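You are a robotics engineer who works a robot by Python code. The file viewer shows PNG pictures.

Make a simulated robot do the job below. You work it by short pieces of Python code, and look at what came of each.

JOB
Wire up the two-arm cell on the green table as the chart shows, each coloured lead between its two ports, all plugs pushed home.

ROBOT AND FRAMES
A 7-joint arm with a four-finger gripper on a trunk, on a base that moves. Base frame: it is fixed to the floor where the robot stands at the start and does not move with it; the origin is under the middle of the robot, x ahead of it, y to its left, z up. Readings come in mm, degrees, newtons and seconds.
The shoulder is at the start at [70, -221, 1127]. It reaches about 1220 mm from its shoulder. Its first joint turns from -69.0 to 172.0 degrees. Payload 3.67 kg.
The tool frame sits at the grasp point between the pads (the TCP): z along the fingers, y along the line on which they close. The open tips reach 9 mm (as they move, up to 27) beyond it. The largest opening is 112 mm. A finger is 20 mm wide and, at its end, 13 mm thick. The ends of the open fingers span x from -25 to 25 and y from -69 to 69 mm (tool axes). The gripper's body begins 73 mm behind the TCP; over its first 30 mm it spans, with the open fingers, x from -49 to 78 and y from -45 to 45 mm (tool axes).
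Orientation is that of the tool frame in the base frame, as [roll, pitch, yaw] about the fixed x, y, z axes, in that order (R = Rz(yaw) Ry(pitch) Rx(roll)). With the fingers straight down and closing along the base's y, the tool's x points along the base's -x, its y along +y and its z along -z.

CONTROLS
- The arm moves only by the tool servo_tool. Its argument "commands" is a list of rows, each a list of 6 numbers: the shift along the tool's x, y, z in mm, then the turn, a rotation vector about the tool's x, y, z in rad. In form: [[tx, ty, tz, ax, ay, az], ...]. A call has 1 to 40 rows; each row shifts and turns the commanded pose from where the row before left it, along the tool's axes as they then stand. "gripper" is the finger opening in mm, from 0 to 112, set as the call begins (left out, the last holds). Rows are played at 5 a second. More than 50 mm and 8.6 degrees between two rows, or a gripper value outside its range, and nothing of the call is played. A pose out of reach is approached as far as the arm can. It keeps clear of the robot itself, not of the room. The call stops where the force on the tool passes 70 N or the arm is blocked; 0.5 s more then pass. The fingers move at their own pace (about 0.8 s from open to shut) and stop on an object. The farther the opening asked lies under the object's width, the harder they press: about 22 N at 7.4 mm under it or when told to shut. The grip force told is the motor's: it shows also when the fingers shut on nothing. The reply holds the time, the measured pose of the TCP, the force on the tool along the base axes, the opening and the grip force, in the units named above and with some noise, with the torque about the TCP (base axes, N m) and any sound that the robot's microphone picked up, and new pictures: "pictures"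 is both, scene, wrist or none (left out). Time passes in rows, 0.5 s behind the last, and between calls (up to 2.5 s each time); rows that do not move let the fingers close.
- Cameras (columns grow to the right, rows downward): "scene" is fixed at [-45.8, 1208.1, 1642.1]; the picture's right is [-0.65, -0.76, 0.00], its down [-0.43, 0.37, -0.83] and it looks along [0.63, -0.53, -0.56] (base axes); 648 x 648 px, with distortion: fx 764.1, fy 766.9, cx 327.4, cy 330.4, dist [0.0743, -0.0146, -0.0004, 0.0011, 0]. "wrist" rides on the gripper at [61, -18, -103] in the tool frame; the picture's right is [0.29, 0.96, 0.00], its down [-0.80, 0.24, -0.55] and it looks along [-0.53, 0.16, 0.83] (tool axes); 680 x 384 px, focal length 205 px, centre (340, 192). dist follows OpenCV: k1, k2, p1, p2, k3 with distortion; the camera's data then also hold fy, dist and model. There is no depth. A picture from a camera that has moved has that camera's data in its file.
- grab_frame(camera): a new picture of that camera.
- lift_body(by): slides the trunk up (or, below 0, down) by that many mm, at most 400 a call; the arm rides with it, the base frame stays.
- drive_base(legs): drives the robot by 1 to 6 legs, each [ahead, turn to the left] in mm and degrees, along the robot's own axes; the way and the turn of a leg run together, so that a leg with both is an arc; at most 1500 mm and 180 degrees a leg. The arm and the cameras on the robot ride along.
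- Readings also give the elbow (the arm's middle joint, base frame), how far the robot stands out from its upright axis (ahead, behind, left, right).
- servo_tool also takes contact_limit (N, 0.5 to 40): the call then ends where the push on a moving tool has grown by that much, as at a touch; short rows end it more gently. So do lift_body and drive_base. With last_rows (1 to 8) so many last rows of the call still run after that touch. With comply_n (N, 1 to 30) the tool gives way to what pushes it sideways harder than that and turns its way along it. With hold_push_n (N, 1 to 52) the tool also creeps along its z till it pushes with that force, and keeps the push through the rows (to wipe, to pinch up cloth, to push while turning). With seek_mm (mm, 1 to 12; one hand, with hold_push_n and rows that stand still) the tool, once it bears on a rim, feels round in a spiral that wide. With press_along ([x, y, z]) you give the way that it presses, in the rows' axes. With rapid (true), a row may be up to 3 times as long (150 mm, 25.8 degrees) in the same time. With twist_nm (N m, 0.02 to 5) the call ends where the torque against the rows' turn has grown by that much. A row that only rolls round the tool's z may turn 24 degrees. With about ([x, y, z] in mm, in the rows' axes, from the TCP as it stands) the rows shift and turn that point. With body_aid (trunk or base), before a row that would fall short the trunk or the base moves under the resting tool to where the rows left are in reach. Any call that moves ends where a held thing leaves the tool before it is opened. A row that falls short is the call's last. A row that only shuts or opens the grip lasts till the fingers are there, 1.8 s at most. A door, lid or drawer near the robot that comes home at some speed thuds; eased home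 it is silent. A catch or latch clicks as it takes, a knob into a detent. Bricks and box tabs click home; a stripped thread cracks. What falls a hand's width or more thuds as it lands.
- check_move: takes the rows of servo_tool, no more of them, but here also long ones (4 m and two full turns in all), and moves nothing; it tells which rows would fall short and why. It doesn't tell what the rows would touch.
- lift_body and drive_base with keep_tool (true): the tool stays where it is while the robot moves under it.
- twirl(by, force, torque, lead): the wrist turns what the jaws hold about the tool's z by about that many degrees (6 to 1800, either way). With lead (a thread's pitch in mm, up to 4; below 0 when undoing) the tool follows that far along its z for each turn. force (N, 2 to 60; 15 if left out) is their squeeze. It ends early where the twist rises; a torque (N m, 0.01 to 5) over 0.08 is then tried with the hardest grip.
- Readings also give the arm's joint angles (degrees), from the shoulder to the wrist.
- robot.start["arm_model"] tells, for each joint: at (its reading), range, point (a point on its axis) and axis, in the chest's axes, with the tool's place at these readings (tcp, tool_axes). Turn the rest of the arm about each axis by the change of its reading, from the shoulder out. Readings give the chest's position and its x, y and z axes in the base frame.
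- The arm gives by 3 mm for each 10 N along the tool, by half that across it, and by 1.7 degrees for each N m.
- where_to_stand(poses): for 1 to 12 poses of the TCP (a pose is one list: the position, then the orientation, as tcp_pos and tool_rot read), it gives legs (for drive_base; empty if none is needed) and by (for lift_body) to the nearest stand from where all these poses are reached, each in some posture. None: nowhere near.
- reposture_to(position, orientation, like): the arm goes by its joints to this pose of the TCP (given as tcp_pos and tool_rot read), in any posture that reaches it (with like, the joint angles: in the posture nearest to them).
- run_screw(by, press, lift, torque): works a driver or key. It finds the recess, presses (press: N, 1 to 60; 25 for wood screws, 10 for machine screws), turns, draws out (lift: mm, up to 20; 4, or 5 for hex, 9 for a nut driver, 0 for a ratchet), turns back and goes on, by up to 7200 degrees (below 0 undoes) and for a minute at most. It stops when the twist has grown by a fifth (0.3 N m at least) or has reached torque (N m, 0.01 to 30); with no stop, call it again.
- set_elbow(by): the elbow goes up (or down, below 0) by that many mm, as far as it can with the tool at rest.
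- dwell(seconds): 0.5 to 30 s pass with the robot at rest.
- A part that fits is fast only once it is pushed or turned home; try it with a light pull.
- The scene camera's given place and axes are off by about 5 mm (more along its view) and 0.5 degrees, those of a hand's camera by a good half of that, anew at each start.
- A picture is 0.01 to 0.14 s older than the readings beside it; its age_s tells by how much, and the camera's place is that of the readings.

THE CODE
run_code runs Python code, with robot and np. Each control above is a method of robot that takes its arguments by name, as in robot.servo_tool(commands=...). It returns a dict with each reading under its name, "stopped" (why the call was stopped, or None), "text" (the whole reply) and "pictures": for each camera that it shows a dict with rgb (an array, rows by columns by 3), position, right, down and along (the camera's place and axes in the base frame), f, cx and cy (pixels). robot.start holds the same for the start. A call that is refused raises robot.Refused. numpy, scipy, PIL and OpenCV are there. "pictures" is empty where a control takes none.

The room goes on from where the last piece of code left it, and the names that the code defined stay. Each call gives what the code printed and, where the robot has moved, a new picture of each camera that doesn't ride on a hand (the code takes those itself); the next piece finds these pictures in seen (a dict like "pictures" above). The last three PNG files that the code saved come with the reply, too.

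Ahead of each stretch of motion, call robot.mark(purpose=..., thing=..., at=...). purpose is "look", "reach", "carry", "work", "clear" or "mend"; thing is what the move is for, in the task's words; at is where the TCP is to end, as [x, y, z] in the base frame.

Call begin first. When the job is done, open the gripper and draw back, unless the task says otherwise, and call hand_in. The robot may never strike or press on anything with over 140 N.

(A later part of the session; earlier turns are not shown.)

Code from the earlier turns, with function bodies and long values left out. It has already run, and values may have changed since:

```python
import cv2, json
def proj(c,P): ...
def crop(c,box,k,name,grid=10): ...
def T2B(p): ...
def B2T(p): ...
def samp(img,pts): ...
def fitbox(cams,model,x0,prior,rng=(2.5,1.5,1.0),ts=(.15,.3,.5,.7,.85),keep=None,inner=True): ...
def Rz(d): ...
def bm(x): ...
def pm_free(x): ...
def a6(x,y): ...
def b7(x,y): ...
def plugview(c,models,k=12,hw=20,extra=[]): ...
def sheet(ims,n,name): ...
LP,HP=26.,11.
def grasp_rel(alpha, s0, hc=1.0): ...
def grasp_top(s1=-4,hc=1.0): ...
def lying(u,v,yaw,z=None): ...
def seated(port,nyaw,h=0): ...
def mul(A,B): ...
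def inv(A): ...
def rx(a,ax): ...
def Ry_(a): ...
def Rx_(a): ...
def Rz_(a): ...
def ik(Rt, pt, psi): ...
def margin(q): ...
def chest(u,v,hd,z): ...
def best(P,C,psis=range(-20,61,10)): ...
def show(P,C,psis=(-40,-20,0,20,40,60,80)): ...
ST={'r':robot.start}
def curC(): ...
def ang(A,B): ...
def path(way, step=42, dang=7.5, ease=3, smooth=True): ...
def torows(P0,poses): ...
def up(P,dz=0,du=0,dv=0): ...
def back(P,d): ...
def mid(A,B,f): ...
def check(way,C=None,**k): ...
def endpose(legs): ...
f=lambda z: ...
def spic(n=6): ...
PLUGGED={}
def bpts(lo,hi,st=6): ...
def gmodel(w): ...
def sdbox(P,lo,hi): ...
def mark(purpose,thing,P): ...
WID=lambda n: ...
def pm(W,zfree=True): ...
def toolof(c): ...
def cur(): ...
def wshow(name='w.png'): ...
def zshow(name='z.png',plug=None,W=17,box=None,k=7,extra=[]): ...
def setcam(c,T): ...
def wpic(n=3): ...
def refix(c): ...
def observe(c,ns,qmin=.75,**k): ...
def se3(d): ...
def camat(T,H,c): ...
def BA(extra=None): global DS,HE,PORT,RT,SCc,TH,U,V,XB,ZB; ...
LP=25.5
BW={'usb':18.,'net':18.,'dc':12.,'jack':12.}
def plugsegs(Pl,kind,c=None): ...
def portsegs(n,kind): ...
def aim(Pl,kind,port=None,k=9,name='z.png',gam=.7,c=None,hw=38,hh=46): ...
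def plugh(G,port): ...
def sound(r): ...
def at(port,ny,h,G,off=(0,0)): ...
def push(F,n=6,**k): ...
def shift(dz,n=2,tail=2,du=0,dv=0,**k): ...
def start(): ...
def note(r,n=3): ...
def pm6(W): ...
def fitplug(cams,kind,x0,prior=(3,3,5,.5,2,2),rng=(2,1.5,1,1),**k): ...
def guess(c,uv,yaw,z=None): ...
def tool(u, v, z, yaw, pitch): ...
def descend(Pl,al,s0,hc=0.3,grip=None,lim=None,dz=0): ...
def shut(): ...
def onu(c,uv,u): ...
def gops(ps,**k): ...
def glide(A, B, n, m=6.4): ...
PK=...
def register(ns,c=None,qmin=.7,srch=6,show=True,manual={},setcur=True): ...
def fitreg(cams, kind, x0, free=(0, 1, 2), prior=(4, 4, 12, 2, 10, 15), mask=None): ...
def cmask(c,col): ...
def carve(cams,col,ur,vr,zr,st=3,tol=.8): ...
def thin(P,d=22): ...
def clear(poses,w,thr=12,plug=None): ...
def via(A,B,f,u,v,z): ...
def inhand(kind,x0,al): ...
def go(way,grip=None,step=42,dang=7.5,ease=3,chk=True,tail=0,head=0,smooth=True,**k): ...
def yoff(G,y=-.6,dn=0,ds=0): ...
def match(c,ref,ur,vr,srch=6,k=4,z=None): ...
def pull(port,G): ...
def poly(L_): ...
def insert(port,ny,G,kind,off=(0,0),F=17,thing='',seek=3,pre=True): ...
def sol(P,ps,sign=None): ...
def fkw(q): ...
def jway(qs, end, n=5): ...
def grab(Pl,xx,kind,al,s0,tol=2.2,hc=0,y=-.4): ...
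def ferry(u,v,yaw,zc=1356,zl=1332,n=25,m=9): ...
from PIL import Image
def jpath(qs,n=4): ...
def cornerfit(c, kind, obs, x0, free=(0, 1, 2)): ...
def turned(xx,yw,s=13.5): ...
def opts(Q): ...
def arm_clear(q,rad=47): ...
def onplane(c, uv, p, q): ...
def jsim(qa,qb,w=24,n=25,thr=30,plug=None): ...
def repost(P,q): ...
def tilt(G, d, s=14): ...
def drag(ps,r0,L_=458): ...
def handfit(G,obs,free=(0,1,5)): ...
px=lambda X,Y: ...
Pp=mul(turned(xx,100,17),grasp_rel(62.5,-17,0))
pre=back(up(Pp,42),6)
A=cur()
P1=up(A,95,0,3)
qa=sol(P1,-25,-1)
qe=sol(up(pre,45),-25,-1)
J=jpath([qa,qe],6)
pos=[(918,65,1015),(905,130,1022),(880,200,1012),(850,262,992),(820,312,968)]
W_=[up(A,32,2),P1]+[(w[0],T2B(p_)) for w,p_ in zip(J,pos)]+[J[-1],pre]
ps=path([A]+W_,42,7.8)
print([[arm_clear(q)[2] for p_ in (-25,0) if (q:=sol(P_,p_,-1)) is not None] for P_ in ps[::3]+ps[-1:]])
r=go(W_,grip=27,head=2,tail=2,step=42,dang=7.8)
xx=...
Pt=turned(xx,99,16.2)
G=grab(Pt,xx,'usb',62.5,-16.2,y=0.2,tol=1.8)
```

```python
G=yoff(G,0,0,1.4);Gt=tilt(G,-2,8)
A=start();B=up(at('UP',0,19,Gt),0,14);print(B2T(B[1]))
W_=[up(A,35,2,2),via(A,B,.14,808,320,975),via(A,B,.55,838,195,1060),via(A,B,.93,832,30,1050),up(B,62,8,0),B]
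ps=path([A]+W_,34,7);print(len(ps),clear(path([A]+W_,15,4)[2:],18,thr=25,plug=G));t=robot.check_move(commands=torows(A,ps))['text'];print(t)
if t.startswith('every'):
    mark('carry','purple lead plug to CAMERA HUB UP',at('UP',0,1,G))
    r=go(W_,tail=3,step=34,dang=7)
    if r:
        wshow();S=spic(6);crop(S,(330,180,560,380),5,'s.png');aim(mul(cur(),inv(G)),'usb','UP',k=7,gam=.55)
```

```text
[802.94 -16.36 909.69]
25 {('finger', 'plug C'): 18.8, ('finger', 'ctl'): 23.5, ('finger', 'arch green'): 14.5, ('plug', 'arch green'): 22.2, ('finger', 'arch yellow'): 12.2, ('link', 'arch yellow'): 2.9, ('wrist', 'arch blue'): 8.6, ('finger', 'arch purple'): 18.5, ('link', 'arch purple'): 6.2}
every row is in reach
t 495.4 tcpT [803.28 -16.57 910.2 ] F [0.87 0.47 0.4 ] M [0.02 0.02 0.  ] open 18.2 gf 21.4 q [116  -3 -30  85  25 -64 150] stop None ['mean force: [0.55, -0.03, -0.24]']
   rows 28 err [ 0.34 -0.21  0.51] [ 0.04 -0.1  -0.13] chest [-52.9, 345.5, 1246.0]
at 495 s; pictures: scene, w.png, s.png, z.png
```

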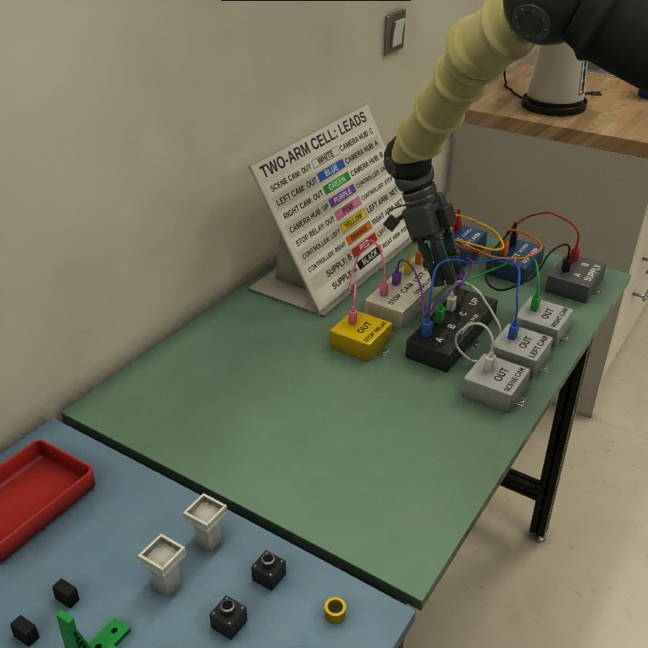

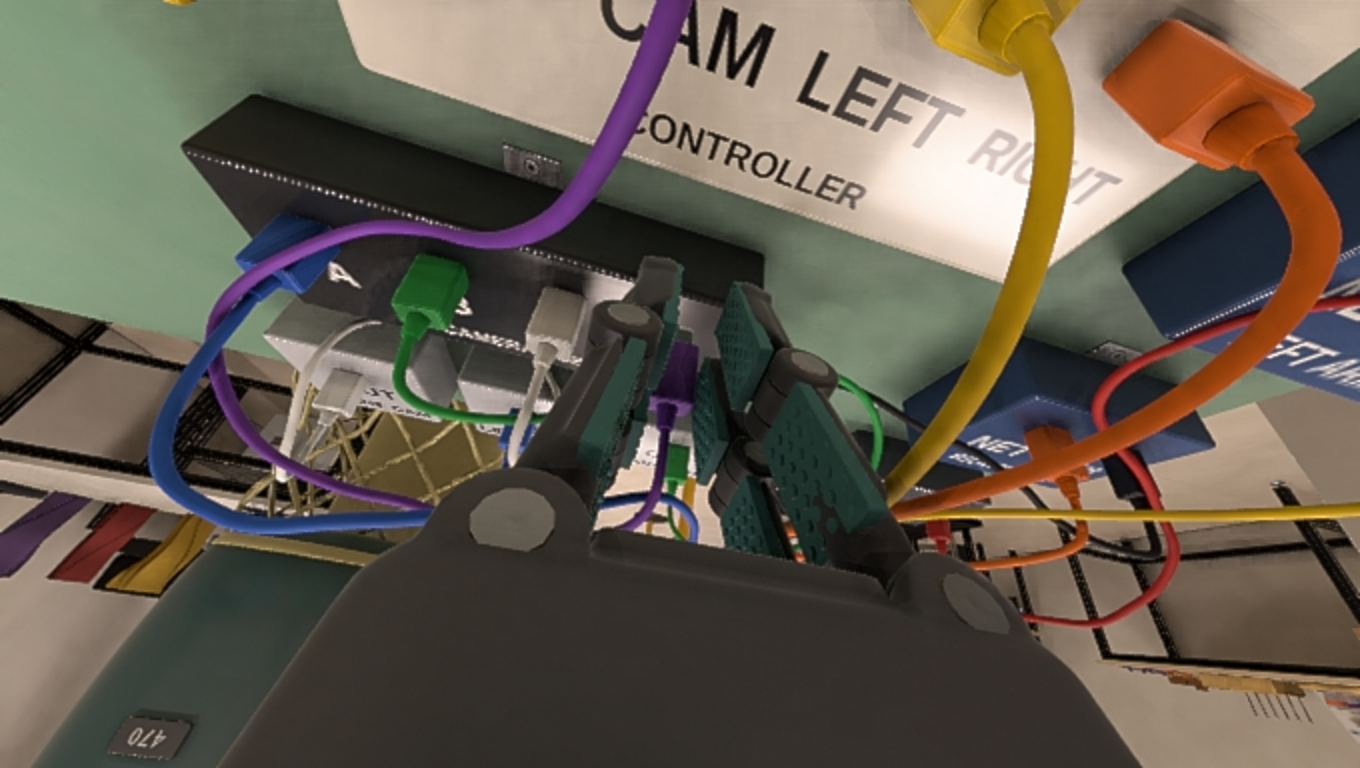

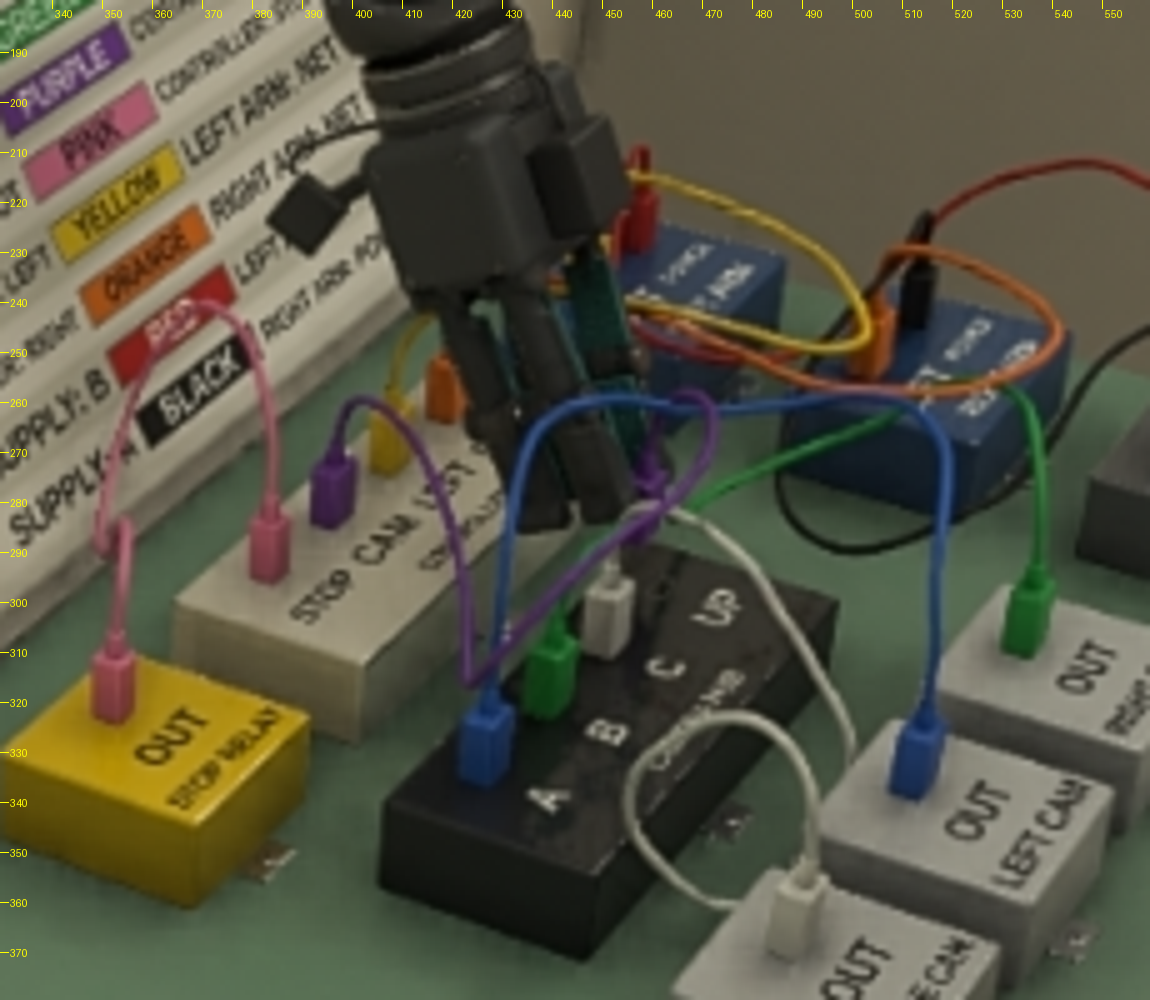

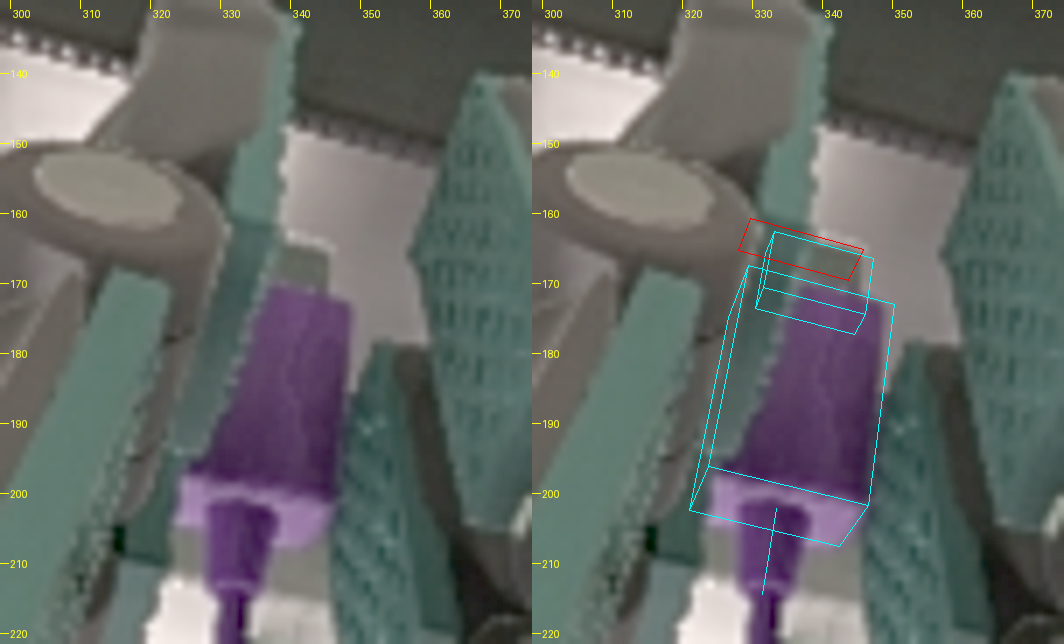

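```python
r=go([at('UP',0,13,Gt)],step=7,tail=2,ease=0)
aim(mul(cur(),inv(G)),'usb','UP',k=7,gam=.55);plugh(G,'UP')
```

```text
t 496.5 tcpT [788.4  -18.19 903.1 ] F [0.12 0.07 0.1 ] M [-0.02  0.01 -0.03] open 18.2 gf 21.6 q [116  -3 -29  88  25 -62 150] stop None ['mean force: [0.16, -0.02, 0.25]']
   rows 5 err [-0.54 -1.84 -0.59] [ 0.04 -0.1  -0.13] chest [-52.4, 346.6, 1247.6]
   plug face rel. port [-0.87 -1.84 12.45]
at 497 s; pictures: scene, z.png
```

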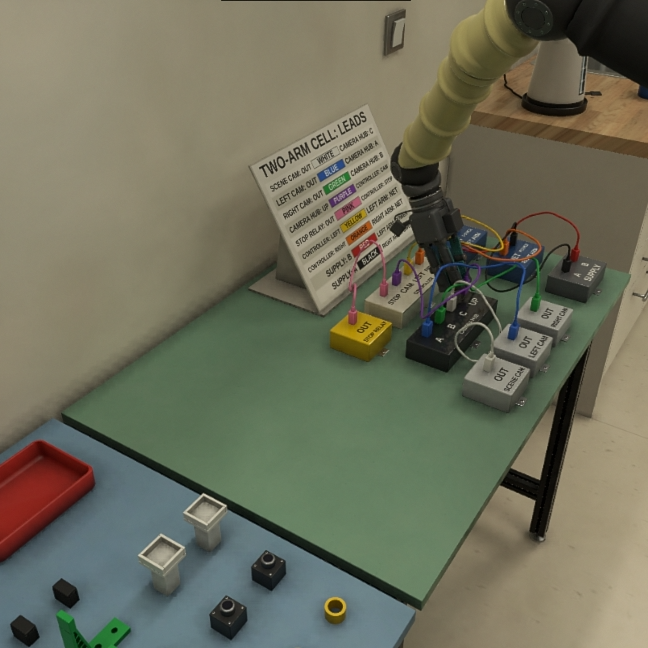

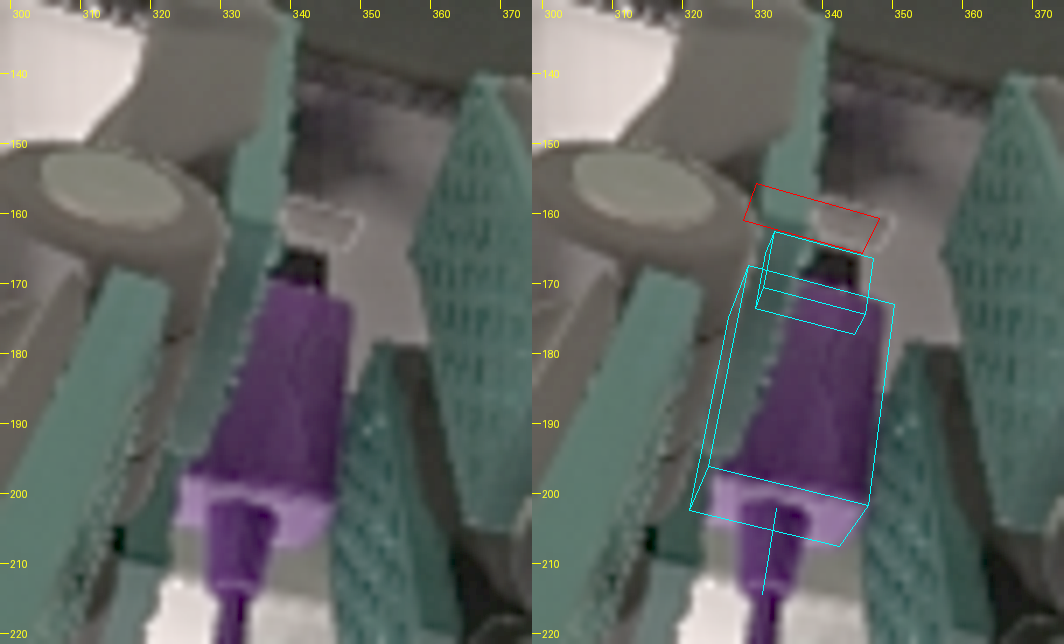

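```python
mark('work','purple lead plug into CAMERA HUB UP',at('UP',0,1,G))
shift(-1.0,1,0,du=1.2,dv=-1.7)
ok=insert('UP',0,G,'usb',thing='purple lead plug into CAMERA HUB UP',pre=False)
aim(mul(cur(),inv(G)),'usb','UP',k=7,gam=.55);wshow()
```

```text
t 497.1 tcpT [790.14 -18.29 902.4 ] F [ 0.29 -0.09  0.8 ] M [ 0.03 -0.01 -0.02] open 18.2 gf 21.7 q [116  -3 -29  87  25 -62 150] stop None []
t 501.4 tcpT [793.31 -18.51 888.3 ] F [-1.33  1.13  2.  ] M [ 0.04  0.05 -0.03] open 18.3 gf 22.6 q [112  -3 -30  83  24 -68 152] stop stopped in row 3: it sank and bears again, or is held from two sides; the commanded pose is now the measured one ['mean force: [1.36, 0.68, 8.05]', 'the tool went since the first touch: [1.8, 1.4, -9.2]', 'heard: snap', 'stopped in row 3: it sank and bears again, or is held from two sides; the commanded pose is now the measured one']
   plug face rel. port [ 1.49 -2.    0.17]
t 502.2 tcpT [791.47 -16.29 889.8 ] F [-1.58  0.99 -7.7 ] M [ 0.01 -0.14 -0.02] open 18.3 gf 21.5 q [113  -3 -30  83  24 -67 152] stop None ['mean force: [-1.73, 0.46, -7.86]']
   plug face rel. port [-0.21  0.12  1.51]
HOME
at 502 s; pictures: scene, z.png, w.png
```

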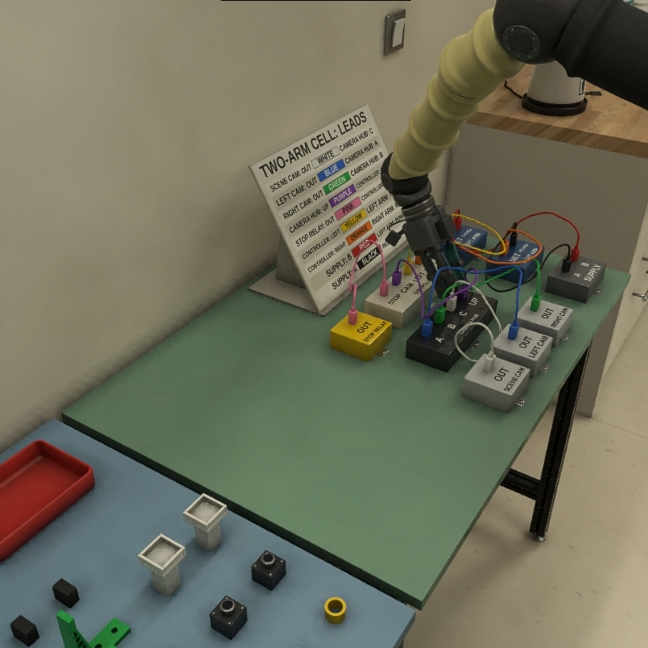

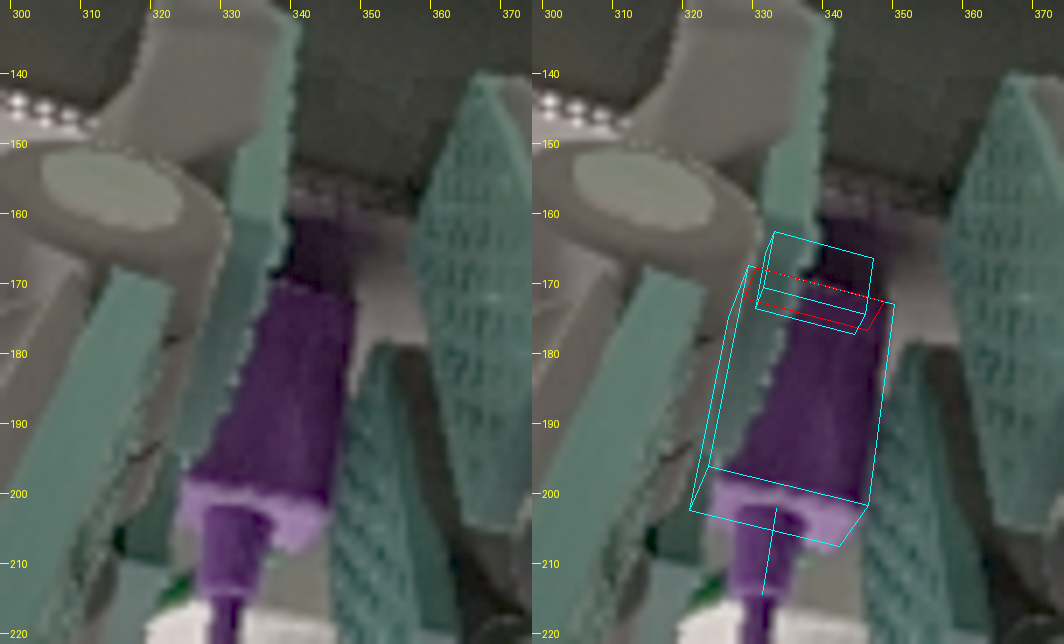

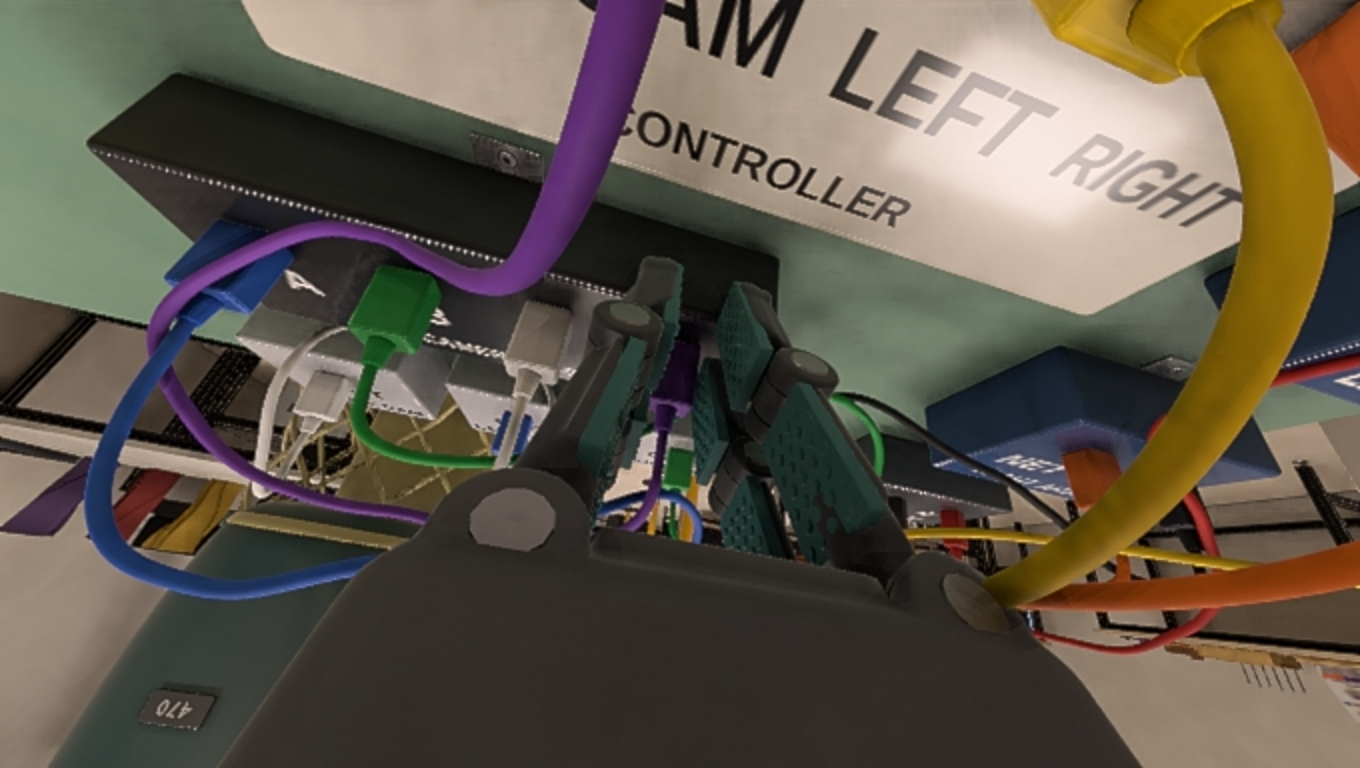

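```python
PLUGGED['UP']='purple'
A=cur();E=up(back(A,40),0);Eend=tool(780,-30,1230,0,88)
W_=[up(back(A,18),12),up(back(A,40),70),via(A,Eend,.5,805,-22,1120),Eend]
print(clear(path([A]+W_,15,4)[2:],27,thr=15))
mark('clear','purple lead',Eend)
r=go(W_,grip=27,head=2,step=34,tail=0)
if r:
    print(r['text']);wshow();S=spic(10);crop(S,(320,190,620,420),4,'s.png')
```

```text
{('finger', 'plug C'): 14.8, ('finger', 'plug UP'): 6.1, ('finger', 'arch green'): 8.6, ('finger', 'arch yellow'): 9.1, ('link', 'arch yellow'): 0.3, ('link', 'arch purple'): 3.6}
t 506.7 tcpT [ 782.62  -30.25 1232.7 ] F [-0.05  0.54  0.2 ] M [0.01 0.01 0.01] open 27.1 gf 0.1 q [149  -8 -34 102  28 -57 142] stop None []
   rows 15 err [ 2.62 -0.25  2.7 ] [-0.1  -0.1  -0.05] chest [-53.6, 345.7, 1248.5]
clock: 506.7
tcp_pos: [758.8, 194.0, 1232.7]
tool_rot: [179.9, -1.9, 16.6]
force: [-0.2, 0.5, 0.2]
moment: [0.01, 0.01, 0.01]
opening: 27.1
gripper_force: 0.1
joint angles: [149.1, -8.0, -34.3, 101.8, 28.4, -56.9, 142.3]
elbow: [346.3, 327.2, 1677.0]
joints allow a turn about the tool's z of: [30.0, -360.0]
trunk travel left (down, up): [-696.0, 144.0]
robot x, y, heading: [-49.3, 345.4, 22.2]
stands out: [779.0, 280.0, 300.0, 512.0]
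chest position: [-53.6, 345.7, 1248.5]
chest axes: [[0.9267, 0.3758, 0.0003], [-0.3758, 0.9267, 0.0001], [-0.0003, -0.0002, 1.0]]
at 507 s; pictures: scene, w.png, s.png
```

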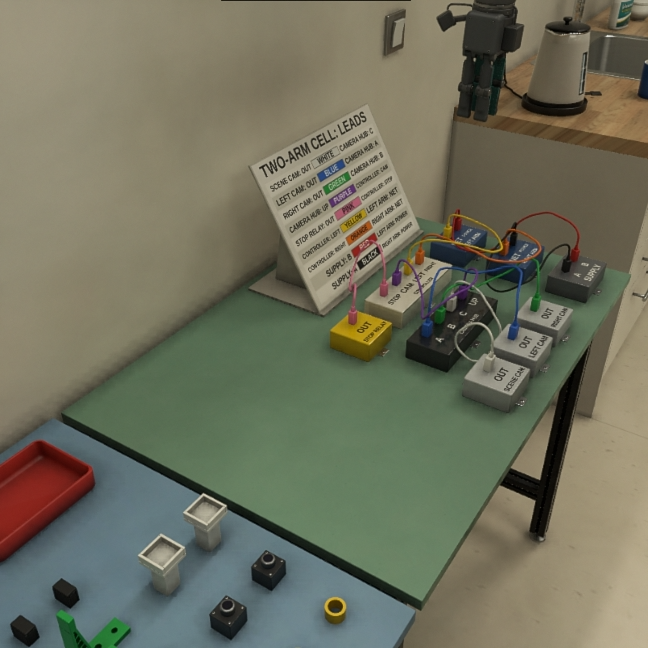

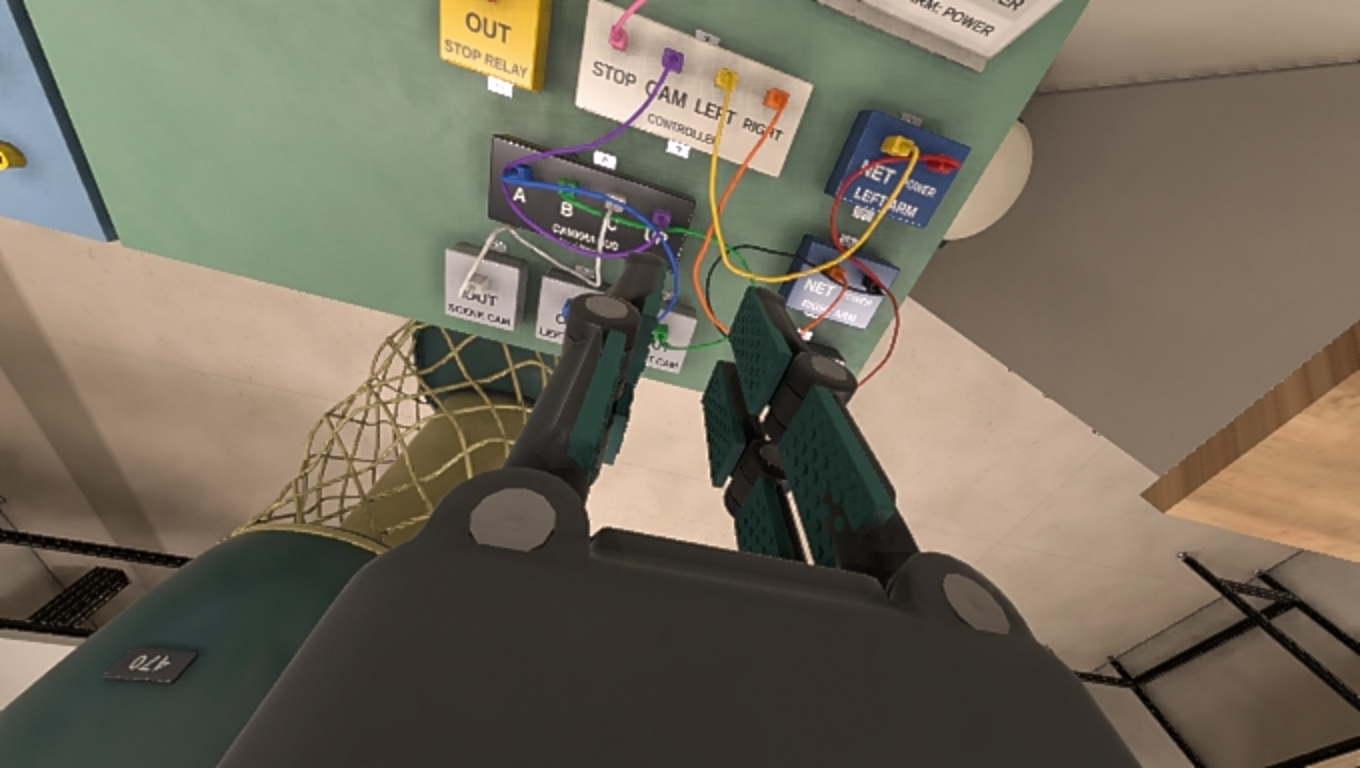

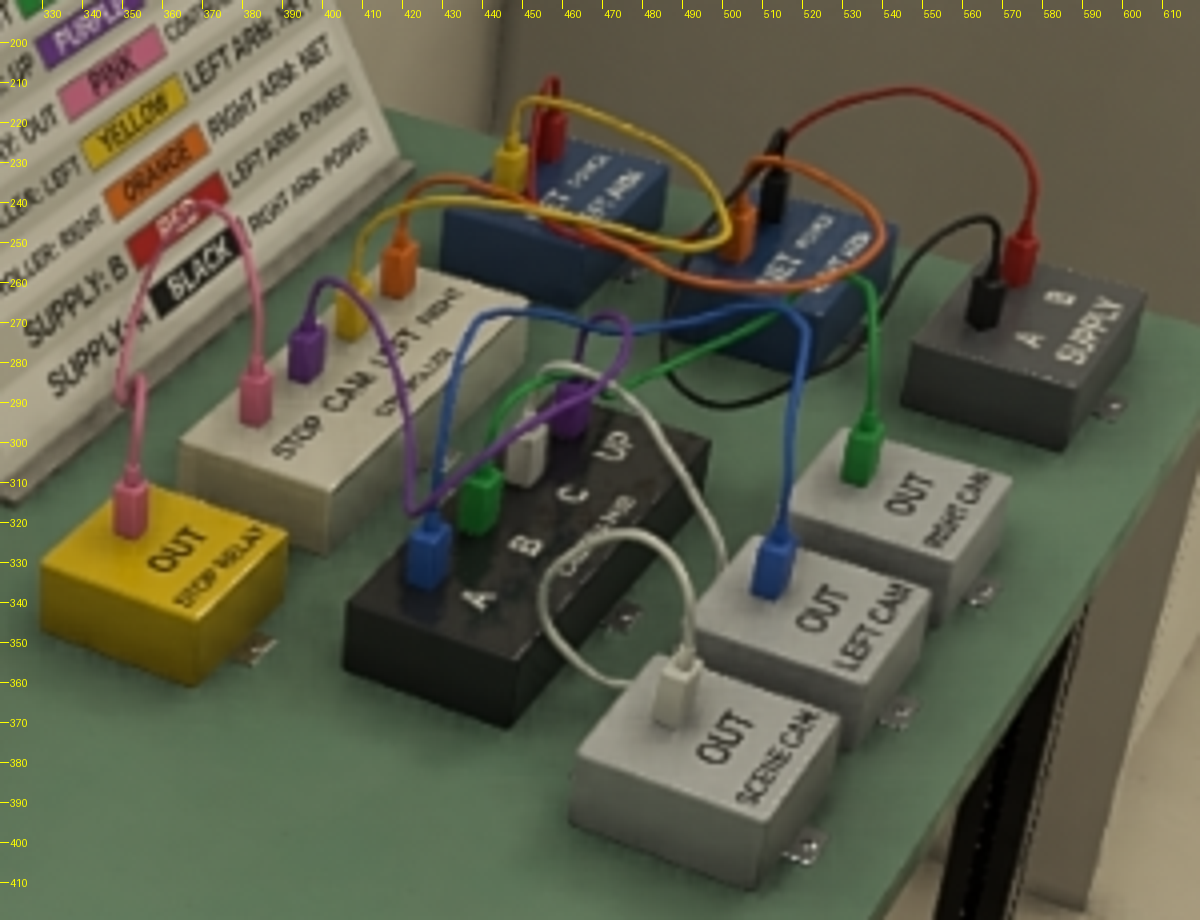

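```python
from PIL import ImageDraw
ims=[]
for n,colr in PLUGGED.items():
    Pl=seated(n,0,0);ce=proj(S,Pl[1]+[0,0,10]);box=(int(ce[0]-10),int(ce[1]-14),int(ce[0]-10)+20,int(ce[1]-14)+28);k=10
    im=crop(S,box,k,None,0);im=Image.fromarray((255*(np.array(im)/255.)**.7).astype(np.uint8));W2=BW[PK[n]]/2
    d=ImageDraw.Draw(im)
    for s_ in (0,-LP):
        q=(proj(S,np.array([[s_,a*W2,b*HP/2] for a,b in((1,1),(1,-1),(-1,-1),(-1,1),(1,1))])@Pl[0].T+Pl[1])-box[:2]+.5)*k
        d.line([tuple(t) for t in q],fill=(0,255,255))
    d.text((2,2),n+' '+colr,fill=(255,255,0));ims.append(im)
sheet(ims,6,'a.png');print(len(PLUGGED),PLUGGED)
crop(S,(245,100,435,315),5,'b.png',0)
a0=robot.start['pictures']['scene']['rgb'].astype(float);a1=S['rgb'].astype(float);a1*=np.median(a0/(a1+1),axis=(0,1))
df=cv2.GaussianBlur(np.abs(a0-a1).max(2),(0,0),1.2)
Image.fromarray(np.hstack([a0.astype(np.uint8),np.repeat(np.clip(df*4,0,255).astype(np.uint8)[...,None],3,2)])).save('c.png')
```

```text
18 {'B': 'green', 'rcam': 'green', 'Rpow': 'black', 'supA': 'black', 'Lpow': 'red', 'supB': 'red', 'Rnet': 'orange', 'right': 'orange', 'Lnet': 'yellow', 'left': 'yellow', 'C': 'white', 'scene': 'white', 'lcam': 'blue', 'A': 'blue', 'relay': 'pink', 'stop': 'pink', 'cam': 'purple', 'UP': 'purple'}
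at 507 s; pictures: a.png, b.png, c.png
```

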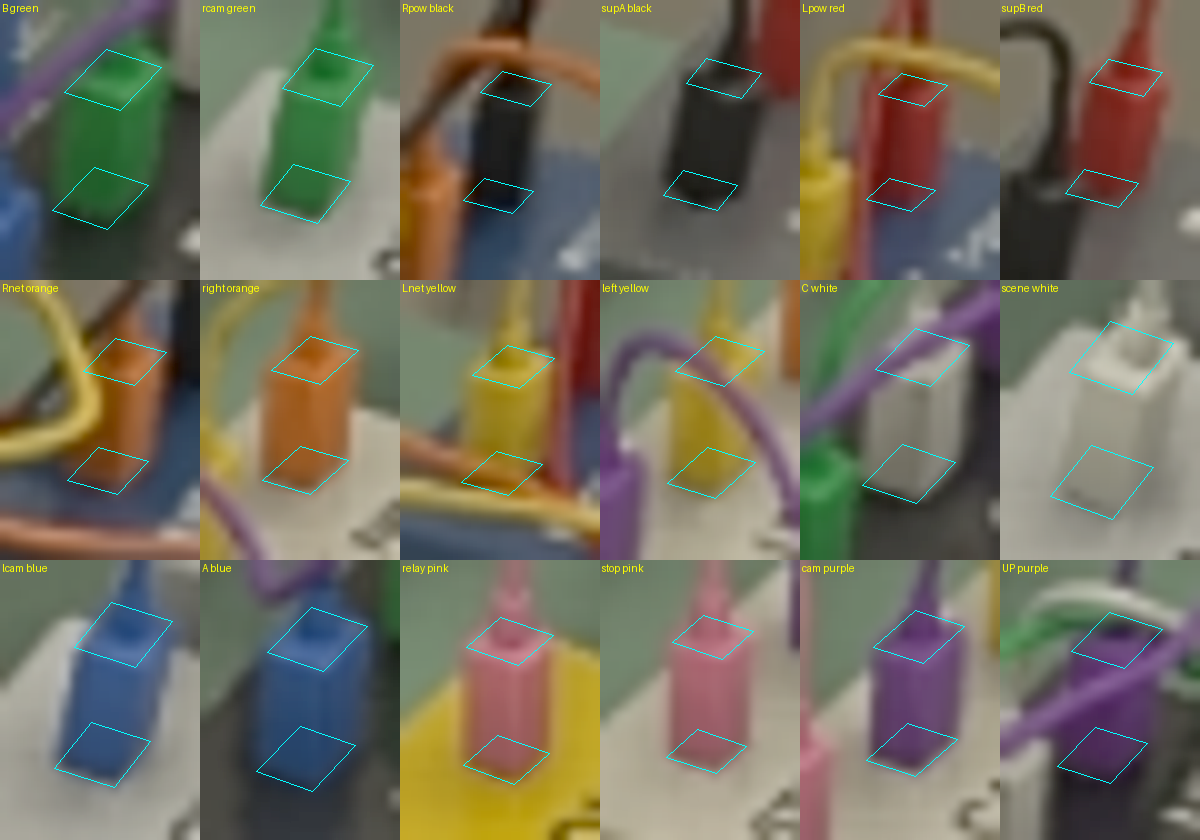

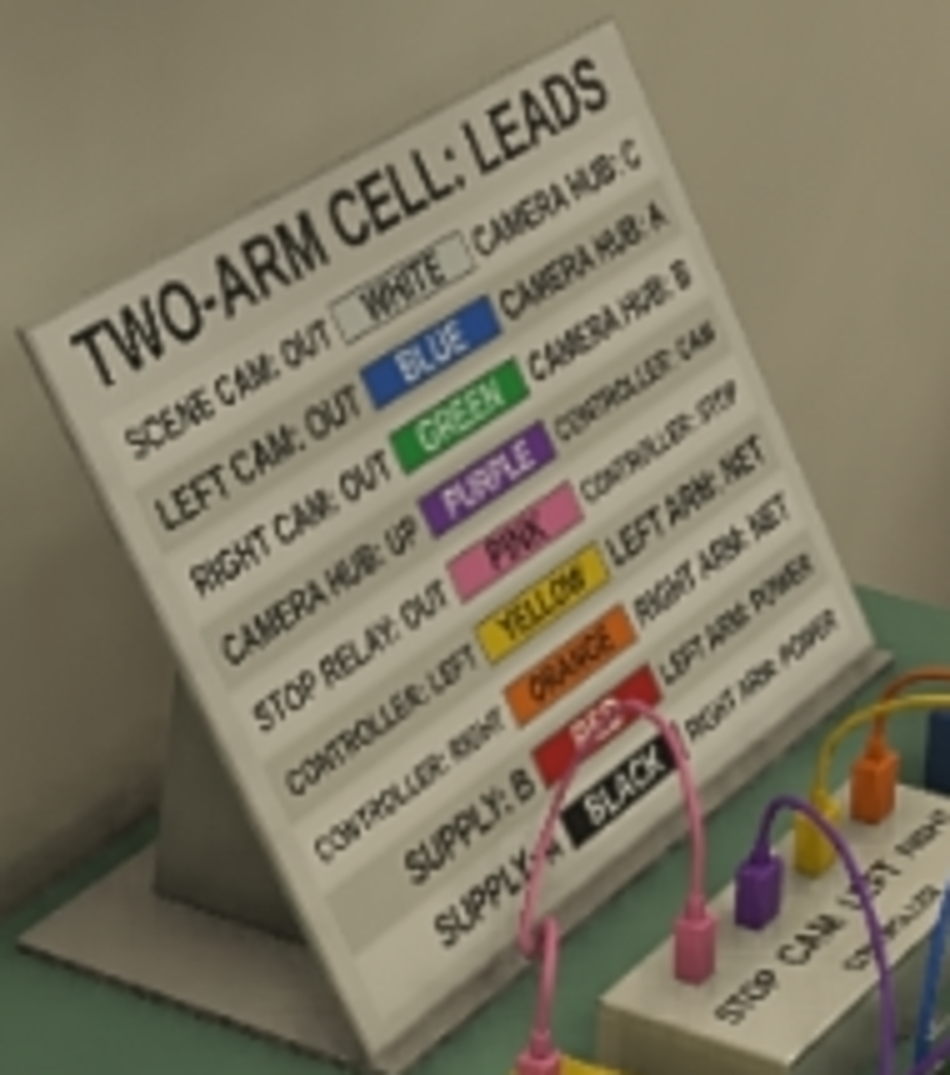

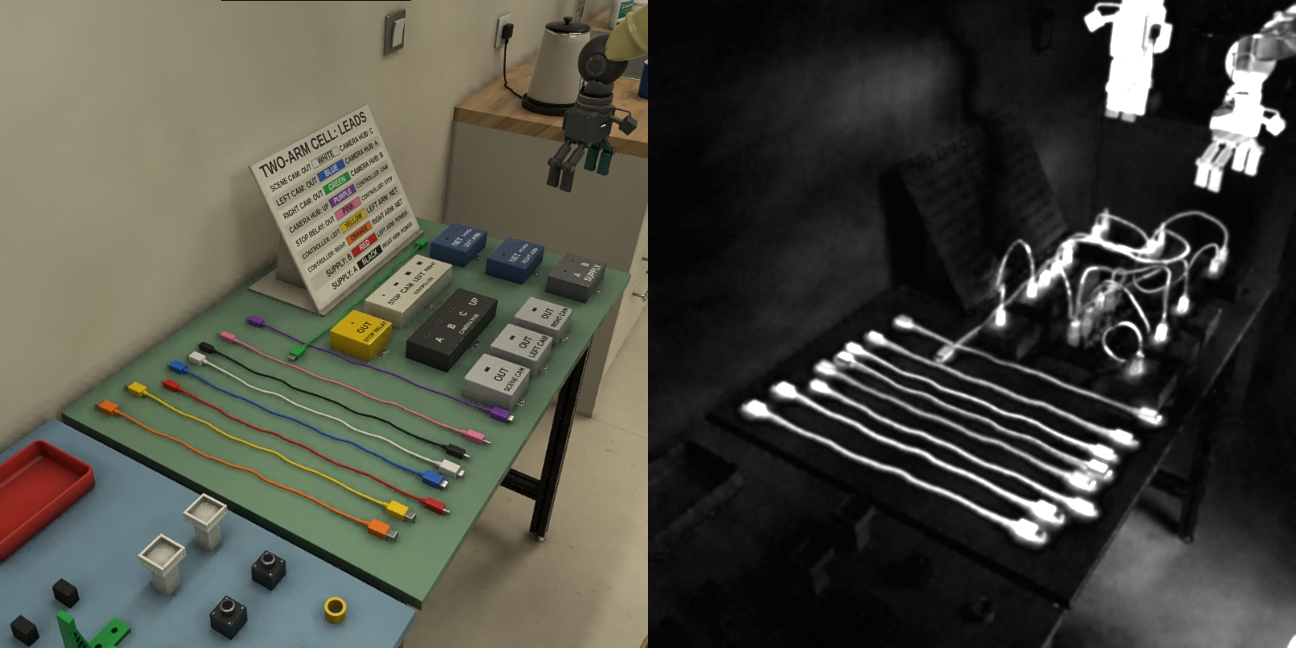

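Request:
hand_in()

```text
Handed in.
```

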